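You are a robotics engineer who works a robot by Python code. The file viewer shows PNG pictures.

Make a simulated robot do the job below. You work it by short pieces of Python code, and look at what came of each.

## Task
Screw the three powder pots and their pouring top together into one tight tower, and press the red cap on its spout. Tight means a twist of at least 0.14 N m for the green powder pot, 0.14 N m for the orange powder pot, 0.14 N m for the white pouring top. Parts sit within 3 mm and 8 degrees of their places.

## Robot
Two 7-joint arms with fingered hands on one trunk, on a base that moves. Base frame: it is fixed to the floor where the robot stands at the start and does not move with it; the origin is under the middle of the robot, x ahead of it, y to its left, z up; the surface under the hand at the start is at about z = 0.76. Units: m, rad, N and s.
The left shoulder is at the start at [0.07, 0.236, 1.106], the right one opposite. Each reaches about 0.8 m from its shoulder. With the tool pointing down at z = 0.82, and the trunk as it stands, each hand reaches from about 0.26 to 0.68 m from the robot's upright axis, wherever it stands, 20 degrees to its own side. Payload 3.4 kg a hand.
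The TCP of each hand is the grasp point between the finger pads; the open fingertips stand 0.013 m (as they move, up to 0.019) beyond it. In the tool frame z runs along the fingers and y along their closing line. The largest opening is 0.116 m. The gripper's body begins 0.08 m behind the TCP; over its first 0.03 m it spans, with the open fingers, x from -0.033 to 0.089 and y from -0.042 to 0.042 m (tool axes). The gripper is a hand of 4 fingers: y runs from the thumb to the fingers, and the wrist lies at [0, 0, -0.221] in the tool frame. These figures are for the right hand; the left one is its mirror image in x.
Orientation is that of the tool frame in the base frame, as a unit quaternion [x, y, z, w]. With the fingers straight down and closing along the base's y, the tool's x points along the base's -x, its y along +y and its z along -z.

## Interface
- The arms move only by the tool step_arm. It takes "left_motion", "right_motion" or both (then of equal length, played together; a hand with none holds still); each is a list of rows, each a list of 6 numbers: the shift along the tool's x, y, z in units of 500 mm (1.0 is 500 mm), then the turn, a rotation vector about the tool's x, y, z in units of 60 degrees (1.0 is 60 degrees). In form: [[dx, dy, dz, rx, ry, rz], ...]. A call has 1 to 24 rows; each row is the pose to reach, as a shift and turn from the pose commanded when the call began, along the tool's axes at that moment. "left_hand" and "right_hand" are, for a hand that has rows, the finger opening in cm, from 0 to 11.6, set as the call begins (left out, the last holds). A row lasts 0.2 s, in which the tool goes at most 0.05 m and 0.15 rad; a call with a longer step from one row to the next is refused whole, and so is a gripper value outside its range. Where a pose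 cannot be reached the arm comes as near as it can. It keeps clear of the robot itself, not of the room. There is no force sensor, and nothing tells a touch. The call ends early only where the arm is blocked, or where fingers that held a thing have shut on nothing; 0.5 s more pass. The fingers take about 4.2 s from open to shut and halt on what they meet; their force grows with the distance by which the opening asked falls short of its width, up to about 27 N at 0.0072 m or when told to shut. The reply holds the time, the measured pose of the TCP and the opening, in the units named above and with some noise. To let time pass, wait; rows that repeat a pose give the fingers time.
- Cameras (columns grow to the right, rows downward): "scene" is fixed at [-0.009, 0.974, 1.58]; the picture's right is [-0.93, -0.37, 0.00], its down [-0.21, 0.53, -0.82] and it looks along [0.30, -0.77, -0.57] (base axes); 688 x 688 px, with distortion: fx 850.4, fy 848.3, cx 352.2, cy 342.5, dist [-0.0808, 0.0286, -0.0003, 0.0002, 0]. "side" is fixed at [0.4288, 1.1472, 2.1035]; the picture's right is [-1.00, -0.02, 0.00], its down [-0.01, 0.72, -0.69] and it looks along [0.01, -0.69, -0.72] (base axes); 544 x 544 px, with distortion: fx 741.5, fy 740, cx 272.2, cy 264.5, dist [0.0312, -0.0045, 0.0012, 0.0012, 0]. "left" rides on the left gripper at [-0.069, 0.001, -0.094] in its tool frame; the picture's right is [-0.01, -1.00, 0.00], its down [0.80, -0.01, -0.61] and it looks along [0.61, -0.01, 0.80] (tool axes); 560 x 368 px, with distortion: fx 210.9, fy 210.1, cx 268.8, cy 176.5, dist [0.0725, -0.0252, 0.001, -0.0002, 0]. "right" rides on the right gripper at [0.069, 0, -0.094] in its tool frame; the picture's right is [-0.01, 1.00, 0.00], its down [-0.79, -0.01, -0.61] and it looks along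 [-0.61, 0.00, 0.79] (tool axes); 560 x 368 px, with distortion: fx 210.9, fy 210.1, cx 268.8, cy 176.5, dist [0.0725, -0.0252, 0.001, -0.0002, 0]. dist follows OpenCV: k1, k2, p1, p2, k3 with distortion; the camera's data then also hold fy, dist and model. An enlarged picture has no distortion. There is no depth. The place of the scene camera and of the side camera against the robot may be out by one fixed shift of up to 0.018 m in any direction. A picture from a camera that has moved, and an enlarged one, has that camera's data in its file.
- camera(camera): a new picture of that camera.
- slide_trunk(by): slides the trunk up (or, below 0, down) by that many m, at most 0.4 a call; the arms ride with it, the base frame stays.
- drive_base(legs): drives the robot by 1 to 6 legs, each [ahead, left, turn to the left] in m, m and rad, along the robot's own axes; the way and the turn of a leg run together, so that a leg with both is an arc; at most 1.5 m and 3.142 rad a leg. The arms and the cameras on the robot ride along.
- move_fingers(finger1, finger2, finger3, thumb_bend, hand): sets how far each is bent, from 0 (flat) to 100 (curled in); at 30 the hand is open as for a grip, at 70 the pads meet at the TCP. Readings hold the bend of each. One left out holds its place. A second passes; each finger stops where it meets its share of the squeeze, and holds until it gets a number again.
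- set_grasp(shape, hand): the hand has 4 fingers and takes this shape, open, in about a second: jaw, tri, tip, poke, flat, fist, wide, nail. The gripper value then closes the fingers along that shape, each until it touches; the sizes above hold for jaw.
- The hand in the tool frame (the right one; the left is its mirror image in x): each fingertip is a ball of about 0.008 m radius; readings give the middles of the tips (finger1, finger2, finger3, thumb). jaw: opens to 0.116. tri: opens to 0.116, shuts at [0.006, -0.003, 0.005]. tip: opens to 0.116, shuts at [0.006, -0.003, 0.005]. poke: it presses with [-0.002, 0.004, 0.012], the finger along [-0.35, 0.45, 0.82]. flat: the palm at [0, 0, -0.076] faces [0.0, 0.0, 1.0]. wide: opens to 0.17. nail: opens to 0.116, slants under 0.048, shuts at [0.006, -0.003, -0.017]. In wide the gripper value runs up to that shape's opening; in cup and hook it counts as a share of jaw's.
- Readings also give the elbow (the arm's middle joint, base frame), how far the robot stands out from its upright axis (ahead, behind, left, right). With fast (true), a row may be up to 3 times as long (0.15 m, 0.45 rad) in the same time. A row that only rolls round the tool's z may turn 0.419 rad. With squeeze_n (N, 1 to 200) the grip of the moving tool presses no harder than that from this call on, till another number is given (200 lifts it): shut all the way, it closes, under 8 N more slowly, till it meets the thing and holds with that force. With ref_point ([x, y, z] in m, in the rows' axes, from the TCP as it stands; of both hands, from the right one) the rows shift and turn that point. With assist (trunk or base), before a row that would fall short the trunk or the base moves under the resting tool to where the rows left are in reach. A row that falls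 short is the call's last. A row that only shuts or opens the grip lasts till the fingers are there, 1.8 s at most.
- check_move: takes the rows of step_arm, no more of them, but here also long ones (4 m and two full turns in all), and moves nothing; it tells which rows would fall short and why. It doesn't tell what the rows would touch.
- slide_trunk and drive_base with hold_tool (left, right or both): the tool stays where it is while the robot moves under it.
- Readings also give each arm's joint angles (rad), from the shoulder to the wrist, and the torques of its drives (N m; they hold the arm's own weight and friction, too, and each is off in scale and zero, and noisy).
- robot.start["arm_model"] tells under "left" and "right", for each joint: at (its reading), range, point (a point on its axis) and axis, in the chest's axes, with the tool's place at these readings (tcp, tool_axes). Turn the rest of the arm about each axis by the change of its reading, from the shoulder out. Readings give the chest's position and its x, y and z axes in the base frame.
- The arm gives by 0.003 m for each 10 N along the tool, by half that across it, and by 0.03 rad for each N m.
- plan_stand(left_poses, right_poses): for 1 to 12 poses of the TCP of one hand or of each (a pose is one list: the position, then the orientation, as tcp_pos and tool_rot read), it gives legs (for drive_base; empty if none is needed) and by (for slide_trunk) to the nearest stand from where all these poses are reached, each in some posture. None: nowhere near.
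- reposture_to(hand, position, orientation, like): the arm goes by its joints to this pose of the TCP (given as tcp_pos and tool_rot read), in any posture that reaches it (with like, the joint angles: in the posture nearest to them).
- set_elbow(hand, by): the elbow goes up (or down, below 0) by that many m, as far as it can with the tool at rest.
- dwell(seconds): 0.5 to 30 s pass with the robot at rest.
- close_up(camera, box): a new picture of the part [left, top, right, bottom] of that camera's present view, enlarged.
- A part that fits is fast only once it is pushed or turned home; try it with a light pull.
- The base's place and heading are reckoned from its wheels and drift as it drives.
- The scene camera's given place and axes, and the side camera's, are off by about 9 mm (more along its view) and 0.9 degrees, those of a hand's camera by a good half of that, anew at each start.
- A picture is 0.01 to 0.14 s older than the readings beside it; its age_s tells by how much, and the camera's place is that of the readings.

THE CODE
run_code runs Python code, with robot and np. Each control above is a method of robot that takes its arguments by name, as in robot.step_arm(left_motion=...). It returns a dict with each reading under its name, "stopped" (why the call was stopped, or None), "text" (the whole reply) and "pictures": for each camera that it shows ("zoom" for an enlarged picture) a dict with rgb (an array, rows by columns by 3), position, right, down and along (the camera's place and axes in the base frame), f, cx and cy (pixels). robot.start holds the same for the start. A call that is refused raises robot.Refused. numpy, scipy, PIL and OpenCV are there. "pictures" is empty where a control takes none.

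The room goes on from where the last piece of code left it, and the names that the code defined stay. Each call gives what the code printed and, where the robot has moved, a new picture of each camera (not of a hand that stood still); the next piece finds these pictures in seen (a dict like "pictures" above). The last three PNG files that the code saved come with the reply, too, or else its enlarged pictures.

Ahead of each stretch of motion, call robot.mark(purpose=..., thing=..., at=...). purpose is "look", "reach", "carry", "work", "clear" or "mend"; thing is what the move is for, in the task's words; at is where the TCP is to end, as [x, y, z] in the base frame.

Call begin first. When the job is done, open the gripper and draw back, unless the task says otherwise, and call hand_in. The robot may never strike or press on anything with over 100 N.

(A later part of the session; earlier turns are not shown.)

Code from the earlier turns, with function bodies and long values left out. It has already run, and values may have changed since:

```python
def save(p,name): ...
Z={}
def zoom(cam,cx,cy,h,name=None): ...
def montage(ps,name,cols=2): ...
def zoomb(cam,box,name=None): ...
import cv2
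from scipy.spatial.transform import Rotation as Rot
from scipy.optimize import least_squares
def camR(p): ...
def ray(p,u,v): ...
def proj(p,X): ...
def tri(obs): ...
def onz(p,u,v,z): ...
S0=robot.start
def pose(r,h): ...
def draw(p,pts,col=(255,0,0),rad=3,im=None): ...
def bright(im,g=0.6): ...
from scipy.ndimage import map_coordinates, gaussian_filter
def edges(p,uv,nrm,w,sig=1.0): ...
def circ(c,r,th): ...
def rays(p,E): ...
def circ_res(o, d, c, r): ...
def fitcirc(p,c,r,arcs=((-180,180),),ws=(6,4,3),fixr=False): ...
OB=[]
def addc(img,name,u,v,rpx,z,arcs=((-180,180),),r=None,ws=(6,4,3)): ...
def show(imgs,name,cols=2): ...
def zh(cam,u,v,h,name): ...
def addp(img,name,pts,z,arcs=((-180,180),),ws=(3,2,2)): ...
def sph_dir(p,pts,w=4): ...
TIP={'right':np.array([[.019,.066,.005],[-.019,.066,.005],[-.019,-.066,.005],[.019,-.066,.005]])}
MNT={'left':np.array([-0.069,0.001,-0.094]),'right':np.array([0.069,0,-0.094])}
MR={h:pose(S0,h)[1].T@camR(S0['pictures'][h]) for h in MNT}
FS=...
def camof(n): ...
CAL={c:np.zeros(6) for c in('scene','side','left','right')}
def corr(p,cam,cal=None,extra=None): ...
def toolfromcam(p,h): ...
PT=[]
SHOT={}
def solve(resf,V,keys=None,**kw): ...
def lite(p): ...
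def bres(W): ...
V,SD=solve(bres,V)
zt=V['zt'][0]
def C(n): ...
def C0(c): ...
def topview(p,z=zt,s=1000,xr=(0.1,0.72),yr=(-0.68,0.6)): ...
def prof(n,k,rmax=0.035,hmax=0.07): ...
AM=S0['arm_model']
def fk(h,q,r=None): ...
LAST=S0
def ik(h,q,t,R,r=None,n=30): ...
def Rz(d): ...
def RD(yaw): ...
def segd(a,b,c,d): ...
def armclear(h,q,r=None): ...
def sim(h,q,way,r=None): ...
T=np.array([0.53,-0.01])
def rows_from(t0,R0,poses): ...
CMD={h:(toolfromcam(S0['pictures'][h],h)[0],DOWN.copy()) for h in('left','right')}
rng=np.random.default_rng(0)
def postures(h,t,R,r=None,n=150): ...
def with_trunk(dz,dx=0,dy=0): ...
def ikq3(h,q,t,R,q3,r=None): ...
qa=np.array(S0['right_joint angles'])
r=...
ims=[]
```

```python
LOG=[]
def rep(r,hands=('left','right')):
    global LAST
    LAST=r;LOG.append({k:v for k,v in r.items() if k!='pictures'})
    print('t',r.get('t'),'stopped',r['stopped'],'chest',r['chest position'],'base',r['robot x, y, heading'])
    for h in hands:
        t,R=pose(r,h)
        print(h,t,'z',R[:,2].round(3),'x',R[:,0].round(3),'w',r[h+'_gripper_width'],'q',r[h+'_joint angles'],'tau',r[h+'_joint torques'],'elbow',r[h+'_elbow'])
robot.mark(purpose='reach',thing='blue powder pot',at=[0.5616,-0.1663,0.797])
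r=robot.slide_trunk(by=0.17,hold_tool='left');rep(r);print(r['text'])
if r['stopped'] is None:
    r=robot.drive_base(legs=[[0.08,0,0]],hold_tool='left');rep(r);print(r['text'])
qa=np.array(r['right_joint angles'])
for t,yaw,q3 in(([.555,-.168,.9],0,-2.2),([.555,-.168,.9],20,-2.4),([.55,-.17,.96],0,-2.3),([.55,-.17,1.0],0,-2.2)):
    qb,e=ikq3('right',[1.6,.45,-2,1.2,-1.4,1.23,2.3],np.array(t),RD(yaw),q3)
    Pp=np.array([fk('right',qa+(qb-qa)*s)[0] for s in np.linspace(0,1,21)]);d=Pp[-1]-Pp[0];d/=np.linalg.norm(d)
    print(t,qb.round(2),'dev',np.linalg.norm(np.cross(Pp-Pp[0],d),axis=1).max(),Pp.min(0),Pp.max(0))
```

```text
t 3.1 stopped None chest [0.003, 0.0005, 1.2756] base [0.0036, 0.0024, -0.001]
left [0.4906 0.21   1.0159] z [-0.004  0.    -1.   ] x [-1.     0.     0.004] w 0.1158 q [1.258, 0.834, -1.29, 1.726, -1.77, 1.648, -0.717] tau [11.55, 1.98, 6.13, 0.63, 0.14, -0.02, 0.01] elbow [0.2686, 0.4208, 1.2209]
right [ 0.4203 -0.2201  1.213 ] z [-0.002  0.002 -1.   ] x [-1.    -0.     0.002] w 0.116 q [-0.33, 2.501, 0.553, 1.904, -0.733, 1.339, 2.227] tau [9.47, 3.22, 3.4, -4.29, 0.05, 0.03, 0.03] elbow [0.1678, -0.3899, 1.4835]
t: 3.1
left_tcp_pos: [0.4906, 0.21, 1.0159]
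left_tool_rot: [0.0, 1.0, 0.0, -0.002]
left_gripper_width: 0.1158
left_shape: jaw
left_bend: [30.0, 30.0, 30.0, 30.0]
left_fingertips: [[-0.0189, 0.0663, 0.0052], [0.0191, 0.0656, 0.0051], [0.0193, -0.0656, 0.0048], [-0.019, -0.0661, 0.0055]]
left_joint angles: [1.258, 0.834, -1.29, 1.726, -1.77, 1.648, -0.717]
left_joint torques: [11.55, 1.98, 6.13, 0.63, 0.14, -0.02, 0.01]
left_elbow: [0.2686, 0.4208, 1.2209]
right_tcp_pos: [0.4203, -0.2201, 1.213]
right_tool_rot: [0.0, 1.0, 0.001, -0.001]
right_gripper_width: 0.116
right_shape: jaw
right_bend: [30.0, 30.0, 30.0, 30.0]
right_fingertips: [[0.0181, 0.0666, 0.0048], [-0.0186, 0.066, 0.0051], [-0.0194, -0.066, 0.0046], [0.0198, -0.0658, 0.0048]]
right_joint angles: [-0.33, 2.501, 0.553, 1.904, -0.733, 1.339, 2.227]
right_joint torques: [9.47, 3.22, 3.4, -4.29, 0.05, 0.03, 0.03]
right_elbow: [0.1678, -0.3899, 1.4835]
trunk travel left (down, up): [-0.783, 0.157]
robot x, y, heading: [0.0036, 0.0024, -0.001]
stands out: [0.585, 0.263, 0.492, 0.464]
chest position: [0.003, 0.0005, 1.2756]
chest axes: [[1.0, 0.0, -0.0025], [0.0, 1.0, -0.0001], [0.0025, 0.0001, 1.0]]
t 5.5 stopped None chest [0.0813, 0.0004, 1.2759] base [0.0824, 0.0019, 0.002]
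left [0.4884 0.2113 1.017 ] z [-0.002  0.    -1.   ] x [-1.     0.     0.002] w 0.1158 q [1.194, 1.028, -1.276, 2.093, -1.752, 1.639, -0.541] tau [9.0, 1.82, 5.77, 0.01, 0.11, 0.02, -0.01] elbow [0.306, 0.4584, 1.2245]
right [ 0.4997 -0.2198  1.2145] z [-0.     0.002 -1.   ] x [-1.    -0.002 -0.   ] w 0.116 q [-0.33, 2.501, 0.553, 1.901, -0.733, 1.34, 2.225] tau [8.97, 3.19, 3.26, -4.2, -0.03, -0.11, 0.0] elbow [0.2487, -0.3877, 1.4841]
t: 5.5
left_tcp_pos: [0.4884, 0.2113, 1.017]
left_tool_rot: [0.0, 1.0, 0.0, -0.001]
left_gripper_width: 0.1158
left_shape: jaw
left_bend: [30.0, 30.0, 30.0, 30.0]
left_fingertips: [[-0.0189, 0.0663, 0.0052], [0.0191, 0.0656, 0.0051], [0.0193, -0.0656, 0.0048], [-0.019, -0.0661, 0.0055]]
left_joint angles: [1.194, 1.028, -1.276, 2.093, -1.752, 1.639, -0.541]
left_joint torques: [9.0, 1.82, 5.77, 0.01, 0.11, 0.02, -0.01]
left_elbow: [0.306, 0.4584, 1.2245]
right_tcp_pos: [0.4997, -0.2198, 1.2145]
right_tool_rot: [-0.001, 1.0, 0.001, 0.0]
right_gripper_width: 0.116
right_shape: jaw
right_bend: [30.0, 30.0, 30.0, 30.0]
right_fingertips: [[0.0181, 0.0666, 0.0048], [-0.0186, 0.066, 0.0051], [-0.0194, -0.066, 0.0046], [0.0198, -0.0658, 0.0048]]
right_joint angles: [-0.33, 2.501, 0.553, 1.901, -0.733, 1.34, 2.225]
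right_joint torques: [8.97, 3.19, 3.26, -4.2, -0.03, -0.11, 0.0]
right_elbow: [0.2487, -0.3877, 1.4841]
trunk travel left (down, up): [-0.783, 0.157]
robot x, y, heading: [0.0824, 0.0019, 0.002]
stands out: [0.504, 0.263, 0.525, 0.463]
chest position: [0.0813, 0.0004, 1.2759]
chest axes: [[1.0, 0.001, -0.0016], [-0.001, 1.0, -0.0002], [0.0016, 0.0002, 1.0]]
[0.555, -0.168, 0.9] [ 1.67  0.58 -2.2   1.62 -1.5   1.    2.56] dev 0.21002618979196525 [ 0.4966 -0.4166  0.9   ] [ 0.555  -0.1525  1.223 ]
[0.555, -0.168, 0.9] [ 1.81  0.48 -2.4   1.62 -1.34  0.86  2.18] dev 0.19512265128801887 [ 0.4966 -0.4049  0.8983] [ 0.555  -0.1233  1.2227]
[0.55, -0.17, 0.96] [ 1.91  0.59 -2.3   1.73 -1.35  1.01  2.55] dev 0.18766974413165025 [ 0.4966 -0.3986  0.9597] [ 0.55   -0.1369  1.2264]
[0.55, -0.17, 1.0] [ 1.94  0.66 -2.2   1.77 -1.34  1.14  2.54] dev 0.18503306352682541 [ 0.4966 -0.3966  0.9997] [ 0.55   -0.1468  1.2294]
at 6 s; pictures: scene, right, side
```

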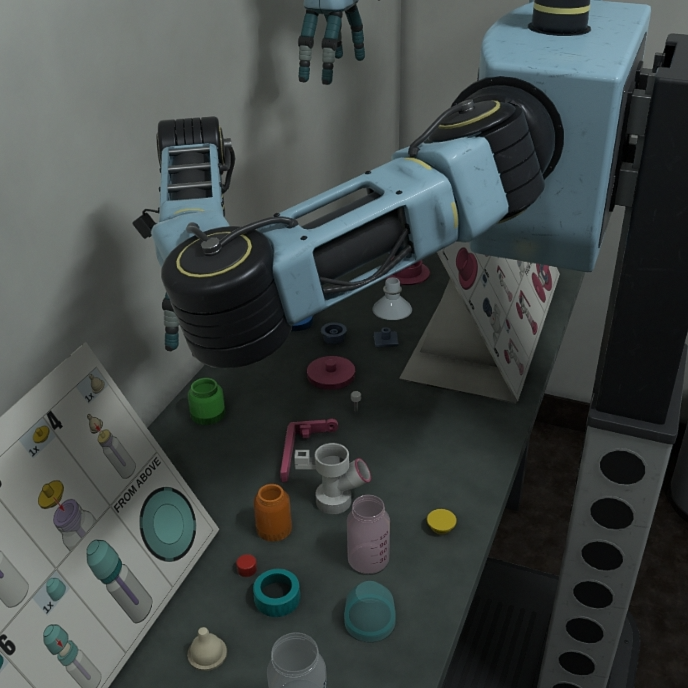

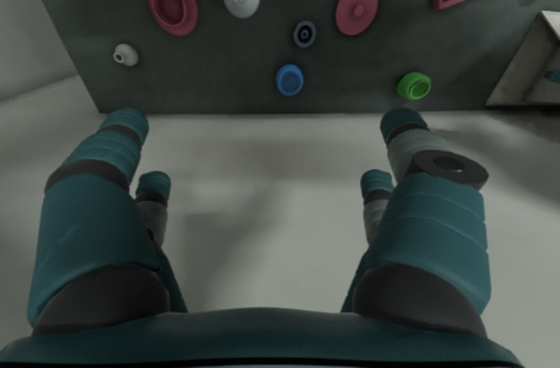

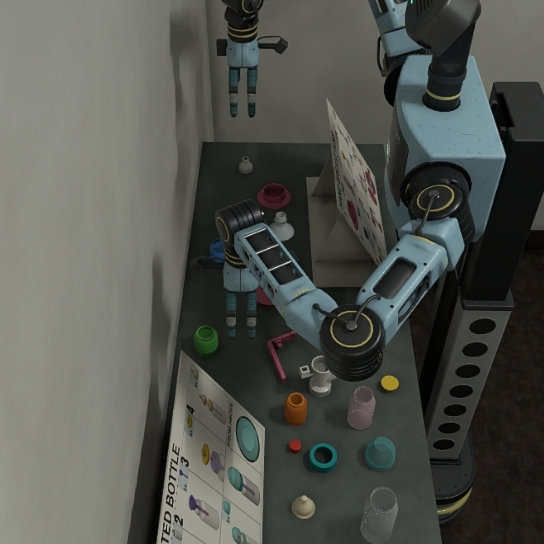

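```python
CNT=[0]
def circle_of(name,W=None):
    W=W or V;v=W[name];return np.r_[W[name.split('_')[0]],W['zt'][0]+(v[0] if len(v)>1 else 0)],v[-1]
def full(cam): return robot.camera(camera=cam)['pictures'][cam]
def zoom_at(cam,X,rad,pf=None):
    pf=pf or full(cam);p=corr(pf,cam);H,W=pf['rgb'].shape[:2]
    pts=np.array(X)+rad*np.r_[np.eye(3),-np.eye(3)];uv=proj(p,pts);u,v=proj(p,X)[0]
    if not(0<u<W and 0<v<H) or (np.array(X)-p['position'])@p['along']<0.02: return None
    hv=int(min(max(np.abs(uv-[u,v]).max()*1.15,H/12),H/2-1));hu=int(hv*W/H)
    u=int(np.clip(u,hu,W-hu));v=int(np.clip(v,hv,H-hv));CNT[0]+=1
    n='%s_%d'%({'scene':'sc','side':'si','left':'l','right':'r'}[cam],CNT[0]);zoomb(cam,[u-hu,v-hv,u+hu,v+hv],n);return n
def snap(n,c,r,arcs=((-180,180),),search=0.004,fixr=False):
    p=C(n);c=np.array(c,float);a0=np.arctan2(*(p['position'][:2]-c[:2])[::-1])
    th=a0+np.radians(np.concatenate([np.arange(a,b,4.) for a,b in arcs]))
    G=[gaussian_filter((p['rgb'][...,k]/255.)**0.7*255,1.5) for k in range(3)]
    uv=proj(p,circ(c,r,th));tg=proj(p,circ(c,r,th+1e-3))-uv;tg/=np.linalg.norm(tg,axis=1)[:,None];nr=np.c_[tg[:,1],-tg[:,0]]
    best=(-1,c)
    for dx in np.arange(-search,search+1e-6,.0003):
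        for dy in np.arange(-search,search+1e-6,.0003):
            cc=c+[dx,dy,0];uv=proj(p,circ(cc,r,th));a=uv+nr;b=uv-nr
            g=np.linalg.norm([map_coordinates(I,a.T[::-1],order=1,mode='nearest')-map_coordinates(I,b.T[::-1],order=1,mode='nearest') for I in G],axis=0)
            s=np.sqrt(g).mean()
            if s>best[0]: best=(s,cc)
    return fitcirc(p,best[1],r,arcs,(4,3,2),fixr)
def observe(cam,names,shot=None,add=True):
    pf=full(cam);ns=[]
    for name in names:
        arcs=((-65,65),) if 'bot' in name else ((-180,180),)
        if isinstance(name,tuple): name,arcs=name
        c,r=circle_of(name);n=zoom_at(cam,c,r*1.3,pf)
        if n is None: print(name,'out');continue
        c2,r2,E,q=snap(n,c,r,arcs);print(n,name,'d',((c2-c)*1000).round(1),'dr',round((r2-r)*1000,2),len(E),round(q,2))
        OB.append((n,name,E));ns.append(n)
        if shot: SHOT[n]=shot;V.setdefault(shot,np.zeros(6))
    return ns
START=set(n for n in Z if camof(n) in('left','right'));NPT0=len(PT)
V['odo']=np.zeros(3)
def odo(W,X): return Rz(np.degrees(W['odo'][2]))@X+np.r_[W['odo'][:2],0]
def bres(W):
    out=[];Cc={}
    def cp(n):
        if n not in Cc:
            ex=W.get(SHOT.get(n))
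            if n in START: ex=np.r_[odo(W,Z[n]['position'])-Z[n]['position'],0,0,W['odo'][2]]+(0 if ex is None else ex)
            Cc[n]=corr(Z[n],camof(n),W[camof(n)],ex)
        return Cc[n]
    for n,name,E in OB:
        p=cp(n);c,r=circle_of(name,W)
        E=E[::2];out.append((n+name,circ_res(p['position'],rays(p,E),c,r)/0.0002*np.sqrt(5/len(E))))
    for n,pts in FS.items():
        h=camof(n);p=corr(Z[n],h,W[h]);t,R=toolfromcam(Z[n],h);X=t+R@TIP[h][int(n[-1])]
        out.append((n,(np.linalg.norm(np.cross(rays(p,np.array(pts,float)),X-p['position']),axis=1)-W['tipr'])/0.0005))
    for i,(n,X,u,v,sg) in enumerate(PT):
        if i<NPT0: X=odo(W,X)+W['sL0' if n[-1]=='l' else 'sR0'][:3]
        p=cp(n);out.append((n,(proj(p,X)[0]-[u,v])/p['f']*np.linalg.norm(X-p['position'])/sg))
    for c in CAL:
        fx=c in('scene','side');sh=camR(S0['pictures'][c]).T@W['shift'] if fx else 0
        out.append((c,np.r_[(W[c][:3]-sh)/np.array([.005,.005,.009])/(1 if fx else .6),W[c][3:]/(0.01 if fx else .006)]))
    for k in sorted(set(SHOT.values())): out.append((k,W[k]/np.array([.001]*3+[.002]*3)))
    out.append(('pr',np.r_[W['shift']/0.008,(W['tipr']-.008)/.0005,W['odo']/[.002,.002,.004]]))
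    return out
for n in START: SHOT[n]='sL0' if n[0]=='l' else 'sR0'
V['sL0']=np.zeros(6);V['sR0']=np.zeros(6)
for h in('left','right'): print(h,toolfromcam(full(h),h)[0],LAST[h+'_tcp_pos'],fk(h,LAST[h+'_joint angles'])[0])
ns=observe('right',['w_top','w_bot','b_top','g_top','e_top'],'sR1')+observe('left',['o_top','t_in','p_top','d_top','e_top'],'sL1')+observe('scene',['d_top','e_top'])
show(ns,'a.png',4)
def recal(pr=True):
    global V,SD,zt
    V,SD=solve(bres,V,max_nfev=8)
    for c in CAL: CAL[c]=V[c]
    zt=V['zt'][0]
    for k in V:
        if pr and '_' not in k: print(k,V[k],SD[k])
    print([(n,round(float(np.sqrt((r**2).sum())),1)) for n,r in bres(V) if np.sqrt((r**2).sum())>2])
recal()
```

```text
left [0.4891 0.211  1.0163] [0.4884, 0.2113, 1.017] [0.4847 0.2114 1.0174]
right [ 0.5018 -0.2174  1.2148] [0.4997, -0.2198, 1.2145] [ 0.4966 -0.219   1.2154]
r_1 w_top d [ 0.5 -0.2  0. ] dr 0.02 90 1.0
r_2 w_bot d [ 0.3 -0.2  0. ] dr 0.09 33 1.0
r_3 b_top d [-2.2 -0.2  0. ] dr -0.48 64 1.0
r_4 g_top d [-0.2  1.   0. ] dr 0.09 85 1.0
r_5 e_top d [-0.3  0.5  0. ] dr -0.02 90 1.0
l_6 o_top d [3.2 0.3 0. ] dr 0.02 86 1.0
l_7 t_in d [ 3.5 -0.   0. ] dr -0.14 90 1.0
l_8 p_top d [3.4 0.4 0. ] dr -0.02 90 1.0
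l_9 d_top d [3.  0.6 0. ] dr -0.17 90 1.0
l_10 e_top d [2.8 0.7 0. ] dr -0.14 89 1.0
sc_11 d_top d [ 0.6 -0.8  0. ] dr -0.19 90 1.0
sc_12 e_top d [ 0.5 -0.7  0. ] dr -0.14 90 1.0
zt [0.7597] [0.001]
tipr [0.0078] [0.0002]
shift [-0.003  -0.0007  0.0031] [0.0038 0.0045 0.0043]
scene [ 0.0023 -0.0024 -0.0048  0.0024 -0.0076  0.0124] [0.0022 0.0012 0.0027 0.0008 0.0016 0.0014]
side [ 0.0048 -0.0039 -0.0009 -0.0024  0.0063 -0.001 ] [0.0027 0.0018 0.0034 0.0009 0.0015 0.0016]
left [ 0.0026 -0.0002 -0.0117 -0.0082  0.0029 -0.0111] [0.0003 0.0004 0.0003 0.0023 0.0018 0.0013]
right [ 0.0031  0.0055  0.0027 -0.0031  0.0014 -0.0028] [0.0003 0.0005 0.0003 0.0024 0.0019 0.0014]
g [0.5805 0.1163] [0.0009 0.0009]
o [0.3806 0.2943] [0.001 0.001]
b [ 0.5614 -0.1684] [0.001  0.0009]
w [ 0.5168 -0.5267] [0.0013 0.0015]
r [0.3819 0.3692] [0.0011 0.0011]
m [ 0.4339 -0.4033] [0.0012 0.0012]
t [0.3269 0.3965] [0.0011 0.0011]
p [0.3265 0.2214] [0.001  0.0009]
d [ 0.4414 -0.0435] [0.0009 0.0008]
e [ 0.4771 -0.1413] [0.001  0.0009]
odo [ 0.0005 -0.     -0.0008] [0.001  0.0011 0.0016]
sL0 [ 0.0012  0.0004 -0.0002 -0.0003 -0.0008  0.0002] [0.0008 0.0008 0.0006 0.0013 0.0016 0.0015]
sR0 [-0.0011 -0.0005 -0.0004  0.0011  0.      0.0015] [0.0008 0.0008 0.0006 0.0014 0.0016 0.0015]
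sR1 [ 0.0003  0.0003  0.0005 -0.0001 -0.0004 -0.0004] [0.0009 0.0008 0.0007 0.0015 0.0017 0.0015]
sL1 [-0.0004 -0.0003  0.0001 -0.0002  0.0009  0.0001] [0.0008 0.0008 0.0006 0.0014 0.0017 0.0015]
[('sc_bb_top', 4.5), ('r_bb_top', 3.7), ('r_bb_bot', 2.5), ('si_mm_top', 2.0), ('r_de_top', 3.1), ('r_1w_top', 2.2), ('r_3b_top', 7.6), ('r_4g_top', 2.1), ('r_5e_top', 3.8), ('left', 3.3), ('right', 2.3)]
at 6 s; pictures: none, as the robot has not moved
```

```python
OB[:]=[o for o in OB if o[0]!='r_3']
def cost(): return sum((r**2).sum() for n,r in bres(V))
recal();print('cam-based',cost())
POS={'sL0':np.array([0.4905,0.2101,1.0162]),'sR0':np.array([0.4207,-0.22,1.0432]),'sL1':np.array(LAST['left_tcp_pos']),'sR1':np.array(LAST['right_tcp_pos'])}
for n,s in SHOT.items():
    h=camof(n);Z[n].setdefault('given',Z[n]['position'].copy());R=camR(Z[n])@MR[h].T;Z[n]['position']=POS[s]+R@MNT[h]
for i in range(NPT0):
    n,X,u,v,sg=PT[i];h='left' if n[-1]=='l' else 'right'
    PT[i]=(n,X-toolfromcam(S0['pictures'][h],h)[0]+POS['s%s0'%h[0].upper()],u,v,0.0008)
recal();print('tcp-based',cost())
for h in('left','right'): print(h,Rot.from_matrix(toolfromcam(full(h),h)[1]).as_quat(),LAST[h+'_tool_rot'])
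```

```text
zt [0.7611] [0.001]
tipr [0.0079] [0.0002]
shift [-0.002  -0.0023  0.0028] [0.0038 0.0045 0.0043]
scene [ 0.0018 -0.004  -0.0027  0.0016 -0.0084  0.0111] [0.0022 0.0013 0.0027 0.0008 0.0016 0.0014]
side [ 0.0037 -0.0044  0.0026 -0.0029  0.0063 -0.0024] [0.0027 0.0018 0.0034 0.0009 0.0015 0.0016]
left [ 0.0025 -0.0004 -0.0116 -0.0084  0.0037 -0.0117] [0.0003 0.0004 0.0003 0.0023 0.0018 0.0013]
right [ 0.0022  0.0049  0.0026 -0.0069  0.0066 -0.0014] [0.0003 0.0005 0.0003 0.0024 0.002  0.0014]
g [0.5807 0.1174] [0.0009 0.0009]
o [0.3813 0.2946] [0.001 0.001]
b [ 0.5631 -0.1667] [0.001  0.0009]
w [ 0.5178 -0.523 ] [0.0013 0.0016]
r [0.3825 0.3693] [0.0011 0.0011]
m [ 0.4353 -0.4008] [0.0012 0.0013]
t [0.3277 0.3965] [0.0011 0.0011]
p [0.3275 0.2218] [0.001  0.0009]
d [ 0.4424 -0.0422] [0.0009 0.0008]
e [ 0.4781 -0.14  ] [0.001  0.0009]
odo [ 0.0011  0.0003 -0.0005] [0.001  0.0011 0.0016]
sL0 [ 0.0012  0.0005  0.0003  0.0002 -0.0004  0.0003] [0.0008 0.0008 0.0006 0.0013 0.0016 0.0015]
sR0 [-0.0009 -0.0005 -0.0003  0.0008  0.0005  0.0011] [0.0008 0.0008 0.0006 0.0014 0.0016 0.0015]
sR1 [-0.0001 -0.0003 -0.0007  0.     -0.0001 -0.0005] [0.0009 0.0008 0.0007 0.0015 0.0017 0.0015]
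sL1 [-0.0001  0.0003  0.0006  0.0003  0.0008  0.0005] [0.0008 0.0008 0.0006 0.0014 0.0017 0.0015]
[('left', 3.4), ('right', 2.4)]
cam-based 83.17072513026893
zt [0.7596] [0.001]
tipr [0.0079] [0.0002]
shift [-0.0025 -0.0007  0.0041] [0.0038 0.0044 0.0042]
scene [ 0.0022 -0.0033 -0.0062  0.0014 -0.0076  0.0119] [0.0021 0.0012 0.0026 0.0007 0.0015 0.0014]
side [ 0.0036 -0.0047 -0.0017 -0.0032  0.007  -0.0014] [0.0026 0.0017 0.0033 0.0009 0.0015 0.0016]
left [ 0.0026 -0.0003 -0.0116 -0.0082  0.0026 -0.0111] [0.0003 0.0004 0.0003 0.0022 0.0018 0.0013]
right [ 0.0023  0.0048  0.0025 -0.0078  0.0063 -0.0003] [0.0003 0.0005 0.0003 0.0023 0.002  0.0014]
g [0.5803 0.1169] [0.0009 0.0009]
o [0.3804 0.295 ] [0.001  0.0009]
b [ 0.5624 -0.1682] [0.001  0.0009]
w [ 0.5163 -0.5253] [0.0013 0.0015]
r [0.3817 0.3699] [0.0011 0.001 ]
m [ 0.4338 -0.4028] [0.0012 0.0012]
t [0.3267 0.3972] [0.0011 0.0011]
p [0.3264 0.222 ] [0.001  0.0009]
d [ 0.4414 -0.0431] [0.0009 0.0008]
e [ 0.4771 -0.1413] [0.001  0.0009]
odo [-0.0006  0.      0.0004] [0.001  0.0011 0.0016]
sL0 [-0.0002  0.0007  0.0001 -0.0004  0.0001 -0.0004] [0.0008 0.0008 0.0006 0.0013 0.0015 0.0015]
sR0 [ 0.0001 -0.0007  0.0005  0.001   0.0006  0.0002] [0.0008 0.0008 0.0006 0.0014 0.0016 0.0015]
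sR1 [ 0.0001  0.     -0.0004  0.0006 -0.0005 -0.0007] [0.0009 0.0008 0.0007 0.0015 0.0017 0.0015]
sL1 [ 0.0001 -0.     -0.0003  0.0001  0.0003  0.0006] [0.0008 0.0008 0.0006 0.0014 0.0017 0.0015]
[('left', 3.3), ('right', 2.5)]
tcp-based 80.35758711860292
left [ 0.0003  1.     -0.0003  0.    ] [0.0, 1.0, 0.0, -0.001]
right [-0.0005  1.      0.0006 -0.0012] [-0.001, 1.0, 0.001, 0.0]
at 6 s; pictures: none, as the robot has not moved
```

```python
robot.mark(purpose='reach',thing='blue powder pot',at=[0.5625,-0.168,0.793])
r=robot.reposture_to(hand='right',position=[.556,-.168,.90],orientation=[float(x) for x in Rot.from_matrix(RD(20)).as_quat()],like=[1.81,0.48,-2.4,1.62,-1.34,0.86,2.18]);rep(r)
CMD['right']=(np.array([.556,-.168,.90]),RD(20))
CMD['left']=(np.array([.4886,.2112,1.0167]),RD(0))
print(toolfromcam(full('right'),'right')[0],toolfromcam(full('left'),'left')[0])
```

```text
t 10.1 stopped None chest [0.0839, 0.0009, 1.2765] base [0.0823, 0.0018, 0.002]
left [0.4902 0.2127 1.0157] z [-0.002 -0.    -1.   ] x [-1.    -0.002  0.002] w 0.1158 q [1.194, 1.028, -1.276, 2.094, -1.754, 1.639, -0.539] tau [9.11, 2.25, 5.82, 0.33, 0.15, -0.02, 0.03] elbow [0.306, 0.4584, 1.2245]
right [ 0.556  -0.1682  0.8994] z [ 0.  0. -1.] x [-0.94  -0.341 -0.   ] w 0.116 q [1.801, 0.501, -2.382, 1.641, -1.367, 0.871, 2.206] tau [14.24, -0.21, 3.59, -1.06, -0.08, -0.12, 0.09] elbow [0.3988, -0.3486, 1.3103]
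[ 0.5569 -0.1665  0.9003] [0.4898 0.2119 1.0165]
at 10 s; pictures: scene, right, side
```

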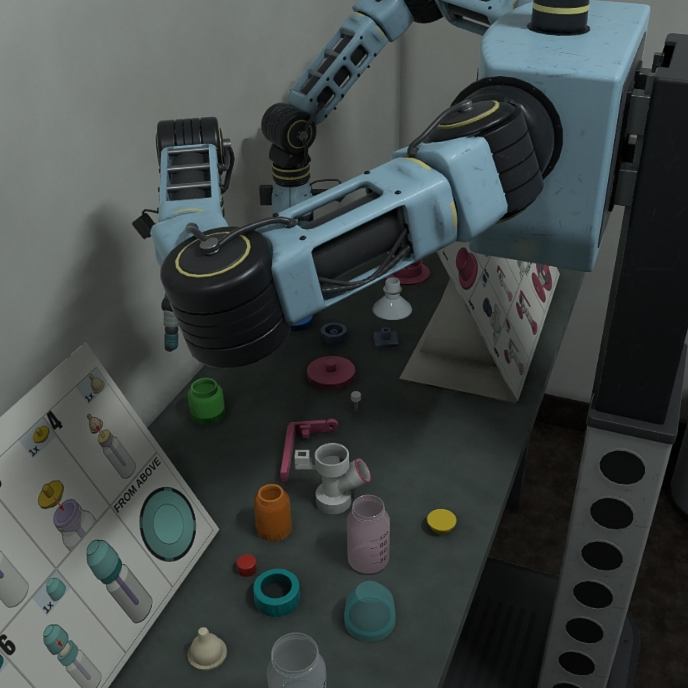

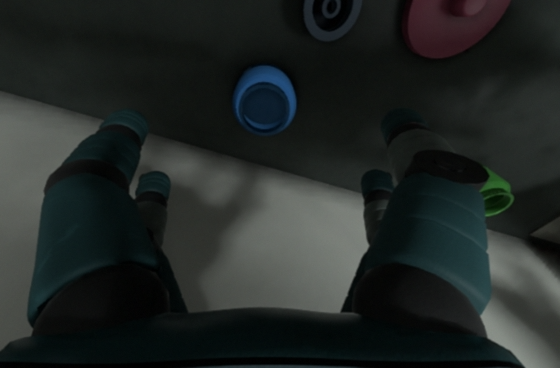

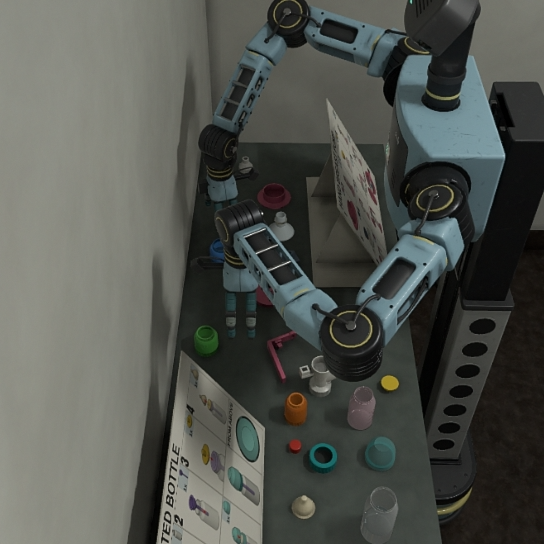

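```python
def fixpos(n):
    h=camof(n)
    if h in MNT and 'given' not in Z[n]:
        Z[n]['given']=Z[n]['position'].copy();R=camR(Z[n])@MR[h].T;Z[n]['position']=np.array(LAST[h+'_tcp_pos'])+R@MNT[h]
_za=zoom_at
def zoom_at(cam,X,rad,pf=None):
    n=_za(cam,X,rad,pf)
    if n: fixpos(n)
    return n
ns=observe('right',['b_top','e_top','d_top'],'sR2');show(ns,'a.png',3);recal()
from scipy.interpolate import CubicSpline, PchipInterpolator
def ease(n,a=0.25):
    t=(np.arange(n)+.5)/n;v=np.minimum(1,np.minimum(t,1-t)/a+.1);s=np.cumsum(v);return s/s[-1]
def ypath(way,n,a=0.25):
    # way: (s, x, y, z, yaw)
    w=np.array(way,float);f=PchipInterpolator(w[:,0],w[:,1:]);return [(v[:3],RD(v[3])) for v in f(ease(n,a))]
def steps(h,P):
    Q=[CMD[h]]+P
    return round(max(np.linalg.norm(b[0]-a[0]) for a,b in zip(Q,Q[1:])),4),round(max(Rot.from_matrix(a[1].T@b[1]).magnitude() for a,b in zip(Q,Q[1:])),3)
def simp(h,P,q=None,every=6):
    q=LAST[h+'_joint angles'] if q is None else q
    for i,(t,R) in enumerate(P):
        q,e=ik(h,q,t,R)
        if i%every==every-1 or i==len(P)-1: print(i,t.round(3),q.round(2),round(e,4),fk(h,q)[2][3].round(3),armclear(h,q))
    return q
g=V['g'];b=V['b']
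PL=ypath([(0,*CMD['left'][0],0),(.45,.52,.15,.95,72),(.8,.572,.12,.89,135),(1,*g,.85,160)],24,.15)
print(steps('left',PL));q=simp('left',PL)
sim('left',q,[([*g,.85],160),([*g,.80],160),([*T,.85],190)])
```

```text
r_13 b_top d [0.8 0.8 0. ] dr 0.01 73 0.96
r_14 e_top d [0.7 0.5 0. ] dr 0.03 49 1.0
d_top out
zt [0.7597] [0.0009]
tipr [0.0079] [0.0002]
shift [-0.0028 -0.0008  0.004 ] [0.0038 0.0044 0.0042]
scene [ 0.0025 -0.0034 -0.0059  0.0014 -0.0081  0.0117] [0.0021 0.0012 0.0025 0.0007 0.0015 0.0013]
side [ 0.004  -0.0047 -0.0014 -0.0033  0.0066 -0.0018] [0.0025 0.0017 0.0032 0.0009 0.0014 0.0015]
left [ 0.0026 -0.0003 -0.0116 -0.0082  0.0028 -0.0113] [0.0003 0.0004 0.0003 0.0022 0.0018 0.0013]
right [ 0.0022  0.0047  0.0025 -0.0081  0.0065 -0.0002] [0.0003 0.0004 0.0003 0.0023 0.0019 0.0013]
g [0.5805 0.1172] [0.0008 0.0008]
o [0.3806 0.2951] [0.0009 0.0009]
b [ 0.5627 -0.1678] [0.0008 0.0007]
w [ 0.5169 -0.5248] [0.0011 0.0013]
r [0.3818 0.37  ] [0.001 0.001]
m [ 0.4343 -0.4024] [0.0009 0.001 ]
t [0.3268 0.3973] [0.001 0.001]
p [0.3266 0.2221] [0.0009 0.0008]
d [ 0.4417 -0.0429] [0.0007 0.0007]
e [ 0.4775 -0.141 ] [0.0008 0.0007]
odo [-0.0003  0.0001  0.0008] [0.0009 0.0011 0.0015]
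sL0 [-0.0003  0.0006  0.0001 -0.0004  0.0001 -0.0005] [0.0008 0.0008 0.0006 0.0013 0.0015 0.0015]
sR0 [ 0.0002 -0.0006  0.0005  0.0009  0.0006  0.0003] [0.0008 0.0008 0.0005 0.0014 0.0015 0.0015]
sR1 [ 0.0003  0.0002 -0.0005  0.0007 -0.0007 -0.0001] [0.0008 0.0008 0.0006 0.0015 0.0017 0.0014]
sL1 [ 0.0002  0.0002 -0.0002  0.0002  0.0003  0.0008] [0.0008 0.0008 0.0006 0.0014 0.0016 0.0015]
sR2 [-0.0003 -0.0003 -0.      0.      0.0004 -0.0009] [0.0007 0.0007 0.0006 0.0019 0.0019 0.0017]
[('left', 3.3), ('right', 2.5)]
(np.float64(0.0127), 0.159)
5 [0.5   0.179 0.986] [ 1.14  0.89 -1.3   2.   -1.85  1.62  0.08] 0.0 [0.33  0.432 1.202] 0.37
11 [0.526 0.145 0.942] [ 1.05  0.71 -1.3   1.81 -1.97  1.58  0.88] 0.0 [0.35  0.394 1.171] 0.344
17 [0.571 0.12  0.893] [ 0.97  0.5  -1.25  1.48 -2.09  1.53  1.65] 0.0 [0.365 0.343 1.141] 0.344
23 [0.581 0.117 0.85 ] [ 0.9   0.41 -1.22  1.32 -2.17  1.46  2.05] 0.0 [0.361 0.322 1.121] 0.337
left [0.5805 0.1172 0.8   ] 160 q [ 0.85  0.35 -1.25  1.16 -2.21  1.34  2.  ] e 0.0 elbow [0.356 0.305 1.107] 0.327
left [ 0.53 -0.01  0.85] 190 q [ 0.83  0.11 -1.22  1.28 -2.34  1.55  2.79] e 0.0 elbow [0.359 0.241 1.097] 0.234
at 10 s; pictures: a.png
```

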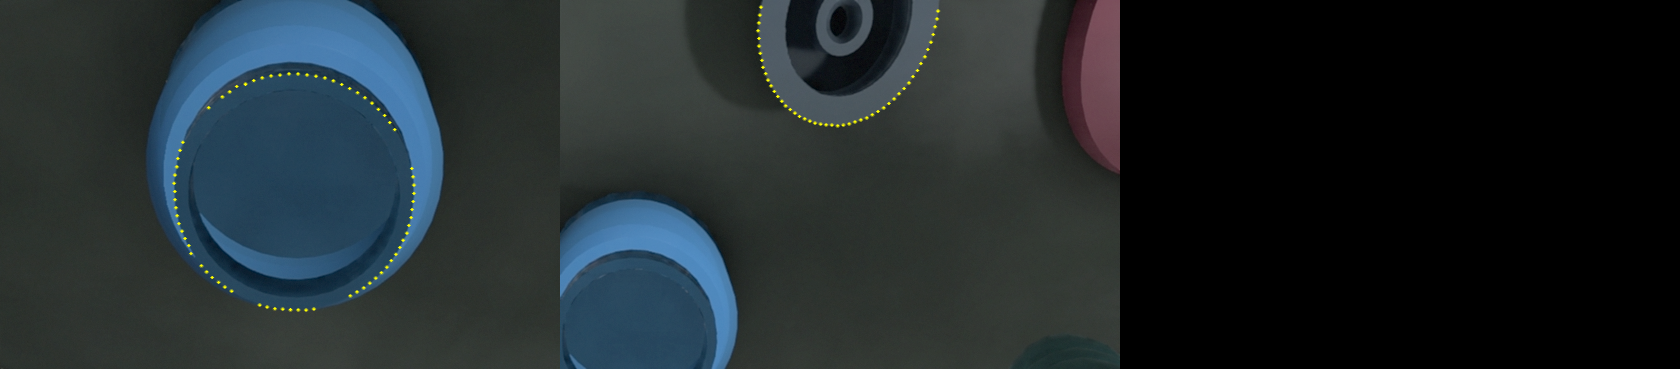

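```python
def ony(p,u,v,y):
    o,d=ray(p,u,v);return o+d*(y-o[1])/d[1]
for u,v in[(131,176),(131,246),(457,205),(422,241),(430,170),(405,200)]: print(ony(C('si_R'),u,v,-0.22)-POS['sR0'])
for u,v in[(66,150),(108,191),(232,160),(228,255)]: print('L',ony(C('si_L'),u,v,0.21)-POS['sL0'])
print('edge',onz(C('si_c'),297,106,zt),onz(C('si_c'),238,540,zt),onz(C('sc_c'),395,263,zt),onz(C('si_g'),50,20,zt),onz(C('sc_g'),100,298,zt))
montage([bright(zoom('side',235,270,55)['rgb'])],'a.png',1)
```

```text
[ 0.0525 -0.      0.1263]
[0.0529 0.     0.0888]
[-0.0924  0.      0.1132]
[-0.0778  0.      0.0937]
[-0.0795 -0.      0.1315]
[-0.0692 -0.      0.1155]
L [ 0.0917 -0.0001  0.1104]
L [ 0.0776 -0.0001  0.0885]
L [ 0.0304 -0.0001  0.1063]
L [ 0.0341 -0.0001  0.0536]
edge [ 0.6502 -0.6516  0.7597] [ 0.651  -0.4317  0.7597] [ 0.6493 -0.6514  0.7597] [0.6526 0.0056 0.7597] [0.6503 0.0923 0.7597]
at 10 s; pictures: a.png
```

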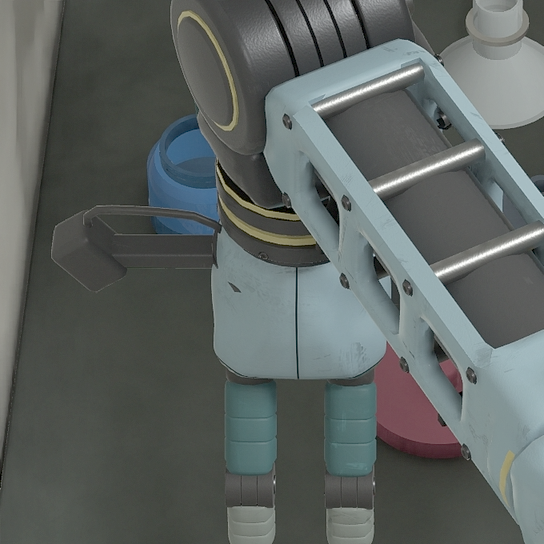

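```python
def go(L=None,R=None,lh=None,rh=None,**kw):
    n=max(len(L or []),len(R or []));a=dict(kw);ends={}
    for h,P,w in(('left',L,lh),('right',R,rh)):
        if P:
            P=list(P)+[P[-1]]*(n-len(P));a[h+'_motion']=rows_from(*CMD[h],P);ends[h]=(np.array(P[-1][0],float),P[-1][1])
            if w is not None: a[h+'_hand']=float(w)
    r=robot.step_arm(**a);CMD.update(ends);rep(r,list(ends))
    for h in ends: print('   err mm',((pose(r,h)[0]-CMD[h][0])*1000).round(1),'rot',Rot.from_matrix(pose(r,h)[1]@CMD[h][1].T).as_rotvec().round(3),'tips',r[h+'_fingertips'],r[h+'_bend'])
    if r['stopped']: print(r['text'])
    return r
PL=ypath([(0,*CMD['left'][0],0),(.4,.535,.15,.93,68),(.76,*g,.85,130),(1,*g,zt+.038,160)],24,.12)
PRr=ypath([(0,*CMD['right'][0],20),(.5,*b,.845,22),(1,*b,zt+.032,24)],24,.3)
print(steps('left',PL),max((t+R@[-.095,0,0])[0] for t,R in PL))
robot.mark(purpose='reach',thing='green powder pot and blue powder pot',at=[*map(float,PL[-1][0])])
r=go(PL,PRr,7.0,7.8)
```

```text
(np.float64(0.014), 0.146) 0.5913086462452041
t 16.2 stopped None chest [0.0847, 0.0002, 1.2753] base [0.0823, 0.0018, 0.002]
left [0.5796 0.1174 0.7975] z [ 0.001  0.004 -1.   ] x [ 0.94  -0.341 -0.001] w 0.0696 q [0.827, 0.354, -1.229, 1.183, -2.234, 1.353, 2.004] tau [11.73, 0.68, 4.37, 2.57, 0.19, 0.12, 0.01] elbow [0.3512, 0.3046, 1.1045]
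right [ 0.5627 -0.1679  0.7919] z [-0.003 -0.005 -1.   ] x [-0.916 -0.401  0.005] w 0.0778 q [1.379, 0.457, -2.168, 1.325, -1.592, 0.874, 2.089] tau [13.43, -0.56, 3.85, -0.52, 0.02, -0.02, 0.02] elbow [0.3984, -0.3353, 1.2111]
   err mm [-0.9  0.2 -0.2] rot [ 0.004 -0.001  0.001] tips [[-0.0191, 0.0436, 0.0048], [0.0193, 0.043, 0.0052], [0.0197, -0.0431, 0.0049], [-0.0195, -0.0433, 0.005]] [46.0, 46.0, 46.0, 46.0]
   err mm [ 0.  -0.1  0.2] rot [-0.005  0.003 -0.006] tips [[0.019, 0.0472, 0.0057], [-0.0187, 0.0477, 0.0048], [-0.0185, -0.0471, 0.0051], [0.0195, -0.0472, 0.0052]] [43.0, 43.0, 43.0, 43.0]
at 16 s; pictures: scene, right, left, side
```

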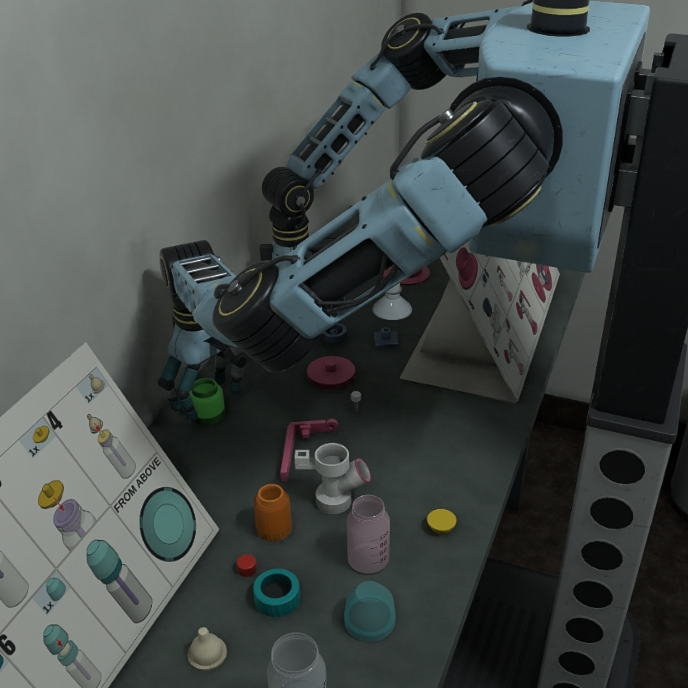

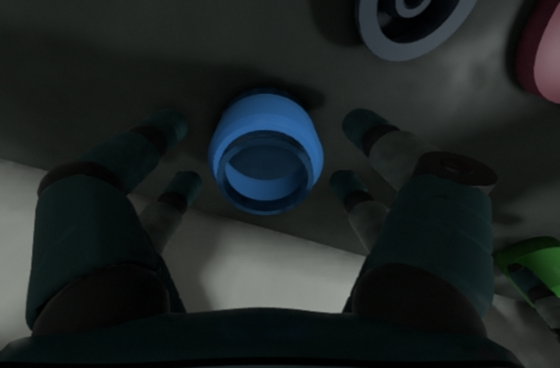

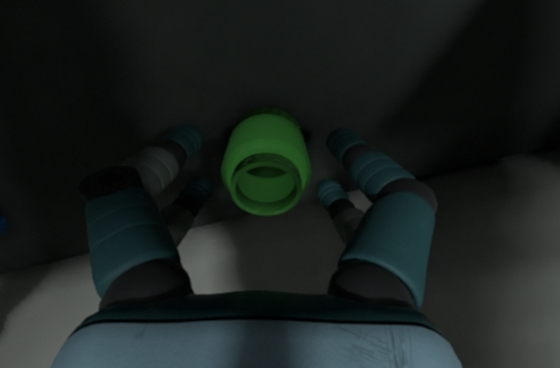

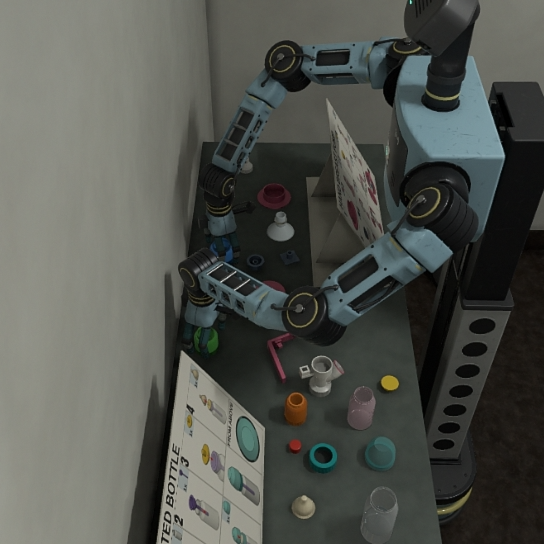

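```python
ns=observe('right',['b_top'],'sR3')+observe('left',['g_top'],'sL3')
for h,k in(('right','b'),('left','g')):
    n=zoom_at(h,[*V[k],zt+.03],.04);ns.append(n)
show(ns,'a.png',2);recal()
montage([bright(Z[zoom_at('scene',[*g,.81],.05)]['rgb']),bright(Z[zoom_at('side',[*b,.80],.05)]['rgb'])],'b.png')
```

```text
r_15 b_top d [0.5 0.4 0. ] dr 0.09 83 1.0
l_16 g_top d [0.3 0.9 0. ] dr 0.08 82 1.0
zt [0.7598] [0.0007]
tipr [0.0079] [0.0002]
shift [-0.0029 -0.0007  0.0041] [0.0038 0.0044 0.0042]
scene [ 0.0026 -0.0034 -0.0062  0.0014 -0.0083  0.0116] [0.002  0.0011 0.0022 0.0007 0.0014 0.0013]
side [ 0.0041 -0.0046 -0.0017 -0.0033  0.0065 -0.0019] [0.0025 0.0016 0.0028 0.0009 0.0014 0.0015]
left [ 0.0026 -0.0003 -0.0116 -0.0081  0.003  -0.0113] [0.0003 0.0004 0.0003 0.0022 0.0018 0.0013]
right [ 0.0022  0.0047  0.0025 -0.0081  0.0068 -0.0002] [0.0003 0.0004 0.0003 0.0021 0.0019 0.0013]
g [0.5806 0.1176] [0.0006 0.0006]
o [0.3806 0.2954] [0.0007 0.0007]
b [ 0.5628 -0.1675] [0.0006 0.0005]
w [ 0.5171 -0.5244] [0.0009 0.001 ]
r [0.3818 0.3703] [0.0008 0.0008]
m [ 0.4344 -0.4021] [0.0008 0.0008]
t [0.3268 0.3975] [0.0009 0.0009]
p [0.3266 0.2224] [0.0007 0.0007]
d [ 0.4418 -0.0426] [0.0006 0.0005]
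e [ 0.4776 -0.1407] [0.0006 0.0005]
odo [-0.0003  0.0002  0.001 ] [0.0008 0.001  0.0015]
sL0 [-0.0003  0.0006  0.0002 -0.0003  0.0002 -0.0005] [0.0008 0.0008 0.0005 0.0013 0.0015 0.0014]
sR0 [ 0.0002 -0.0006  0.0006  0.0009  0.0006  0.0003] [0.0008 0.0008 0.0005 0.0014 0.0015 0.0015]
sR1 [ 0.0003  0.0003 -0.0004  0.0008 -0.0008  0.    ] [0.0008 0.0007 0.0006 0.0014 0.0016 0.0014]
sL1 [ 0.0002  0.0004 -0.0001  0.0004  0.0003  0.0009] [0.0007 0.0007 0.0005 0.0014 0.0016 0.0015]
sR2 [-0.0002 -0.0001  0.      0.0002  0.0003 -0.0008] [0.0006 0.0006 0.0006 0.0018 0.0018 0.0017]
sR3 [-0.0002 -0.     -0.0002 -0.0001  0.0002  0.    ] [0.0006 0.0006 0.0006 0.002  0.002  0.002 ]
sL3 [-0.     -0.0005 -0.0001 -0.0002  0.0001 -0.0002] [0.0006 0.0006 0.0007 0.002  0.0019 0.002 ]
[('left', 3.3), ('right', 2.5)]
at 16 s; pictures: a.png, b.png
```

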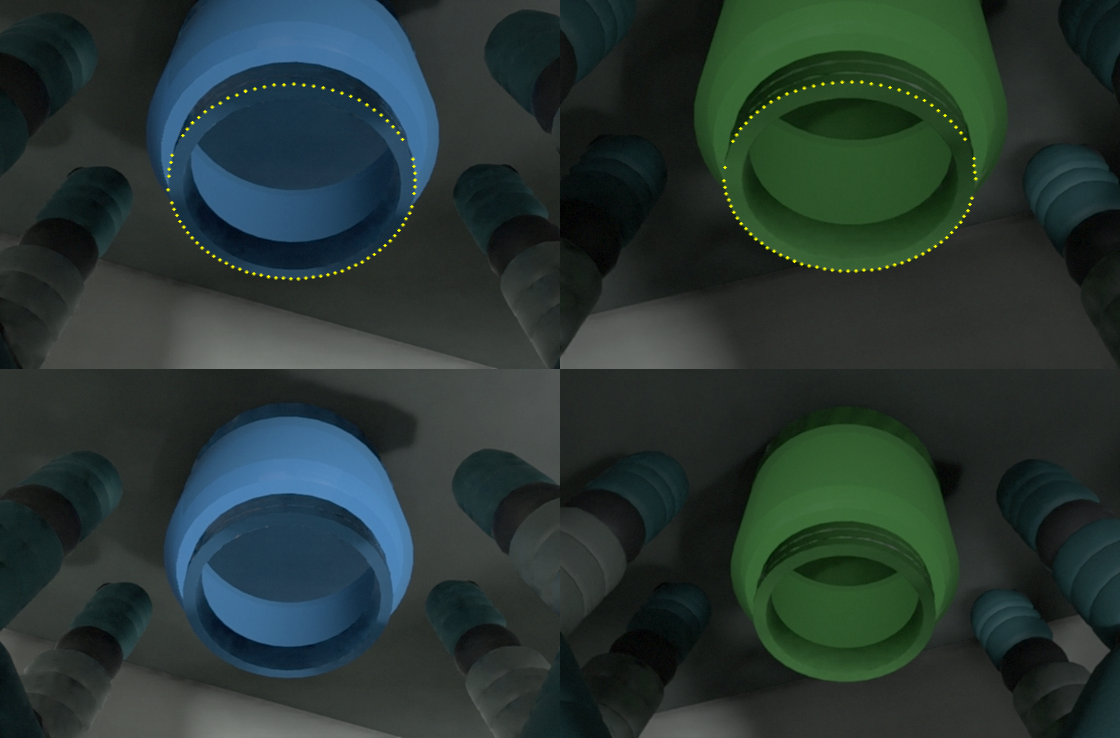

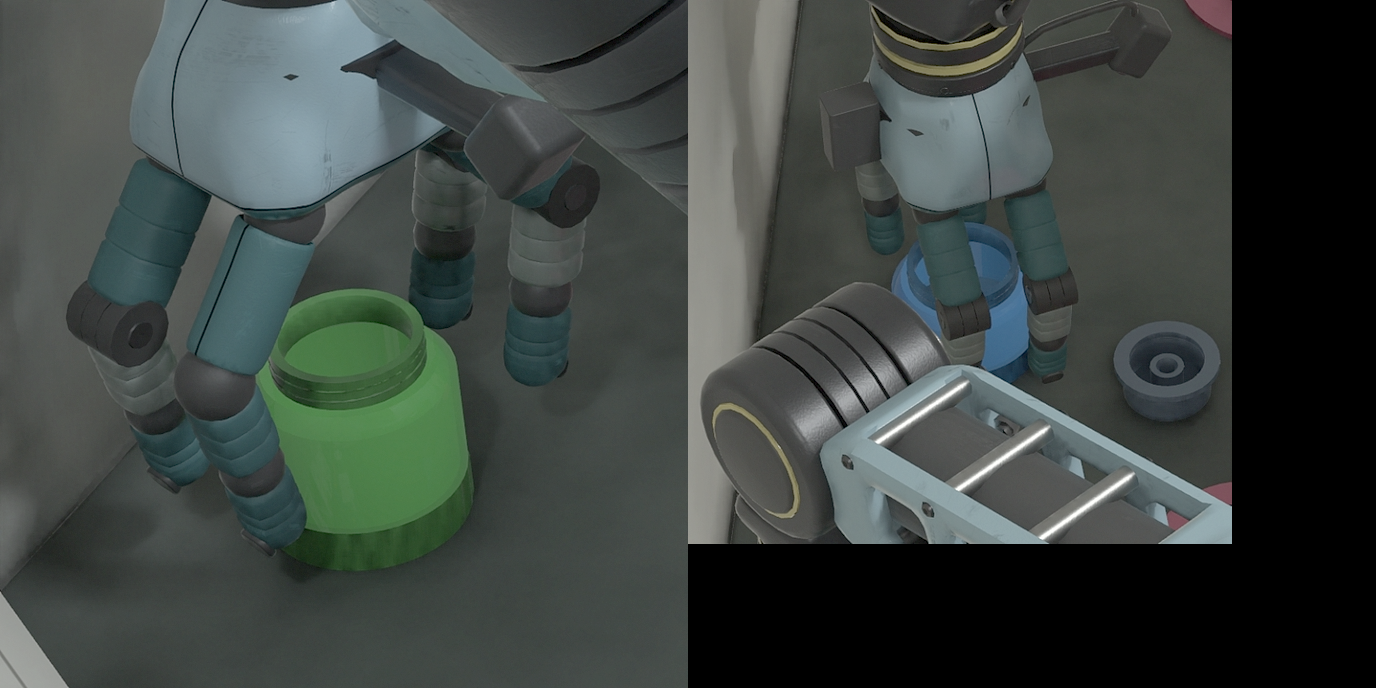

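```python
r=go([CMD['left']],[CMD['right']],0,0,squeeze_n=14)
def fit3(obs,c0,ax0=(0,0,1.),free_tilt=True,zprior=None):
    # obs: (image, height along the axis, radius, edge points); gives the bottom centre and the axis
    def res(x):
        Rr=Rot.from_rotvec([x[3],x[4],0]).as_matrix();out=[]
        for n,h,r,E in obs:
            p=C(n);o=Rr.T@(p['position']-x[:3]);d=rays(p,E)@Rr
            out.append(circ_res(o,d,np.array([0,0,h]),r)/0.0002*np.sqrt(5/len(E)))
        out.append(x[3:]/(0.05 if free_tilt else 1e-4))
        if zprior: out.append([(x[2]-zprior[0])/zprior[1]])
        return np.concatenate(out)
    s=least_squares(res,np.r_[c0,0,0],x_scale=1e-3);sd=np.sqrt(np.diag(np.linalg.pinv(s.jac.T@s.jac)))
    print('fit',s.x,'sd',sd,'cost',round(2*s.cost,1));return s.x
def look(cam,k,c0,which=('top','bot'),arcs=None,search=.003,rad=None):
    H=V[k+'_top'][0] if k+'_top' in V else .016;c0=np.array(c0,float)
    n=zoom_at(cam,c0+[0,0,H*.55],rad or max(H*.7,V[k+'_bot'][0]*1.4));out=[]
    for w in which:
        v=V[k+'_'+w];h=v[0] if len(v)>1 else 0
        A=(arcs or {}).get(w,((-180,180),) if w=='top' else ((-55,55),) if cam in MNT else ((-75,75),))
        c,r,E,q=snap(n,c0+[0,0,h],v[-1],A,search);print(n,k,w,c-[0,0,h],'dr',round((r-v[-1])*1000,2),len(E),round(q,2));out.append((n,h,v[-1],E))
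    return out
def showo(obs,name,cols=2,g=.6):
    ims={}
    for n,h,r,E in obs:
        im=ims.setdefault(n,bright(Z[n]['rgb'],g).copy())
        for u,v in E: cv2.circle(im,(int(u*16),int(v*16)),16,(255,255,0),-1,cv2.LINE_AA,4)
    montage(list(ims.values()),name,cols)
o1=look('left','g',[*V['g'],zt]);fit3(o1,[*V['g'],zt]);o2=look('right','b',[*V['b'],zt]);fit3(o2,[*V['b'],zt]);showo(o1+o2,'a.png')
```

```text
t 18.3 stopped None chest [0.0848, 0.0001, 1.2753] base [0.0823, 0.0018, 0.002]
left [0.5797 0.1175 0.7977] z [ 0.001  0.004 -1.   ] x [ 0.941 -0.339 -0.001] w 0.0354 q [0.827, 0.354, -1.229, 1.185, -2.234, 1.353, 2.004] tau [11.67, 0.47, 4.3, 2.31, 0.1, 0.02, 0.04] elbow [0.3546, 0.3086, 1.1026]
right [ 0.5627 -0.1679  0.7918] z [-0.003 -0.005 -1.   ] x [-0.916 -0.401  0.005] w 0.0417 q [1.379, 0.457, -2.168, 1.325, -1.593, 0.874, 2.089] tau [14.13, -0.26, 3.91, -0.35, -0.03, -0.07, 0.04] elbow [0.3984, -0.3353, 1.2111]
   err mm [-0.8  0.3 -0. ] rot [ 0.004 -0.001  0.003] tips [[-0.0192, 0.0247, 0.0045], [0.0189, 0.026, 0.0041], [0.0185, -0.0246, 0.0043], [-0.0188, -0.0231, 0.0037]] [59.0, 57.0, 59.0, 58.0]
   err mm [ 0.  -0.1  0.1] rot [-0.005  0.003 -0.006] tips [[0.0187, 0.0293, 0.0048], [-0.0192, 0.0299, 0.0044], [-0.0193, -0.0288, 0.0046], [0.0188, -0.0281, 0.0039]] [55.0, 55.0, 56.0, 56.0]
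l_21 g top [0.5811 0.1161 0.7598] dr 0.17 84 1.0
l_21 g bot [0.581  0.1165 0.7598] dr 0.77 28 1.0
fit [0.5798 0.117  0.761  0.0107 0.0077] sd [0.0002 0.0002 0.0003 0.0048 0.0046] cost 1.7
r_22 b top [ 0.5601 -0.169   0.7598] dr 0.55 45 0.98
r_22 b bot [ 0.569  -0.1646  0.7598] dr 3.3 27 1.0
fit [ 0.5661 -0.1656  0.7585  0.0665 -0.1058] sd [0.0001 0.0002 0.0003 0.0053 0.0043] cost 134.8
at 18 s; pictures: scene, right, left, side, a.png
```

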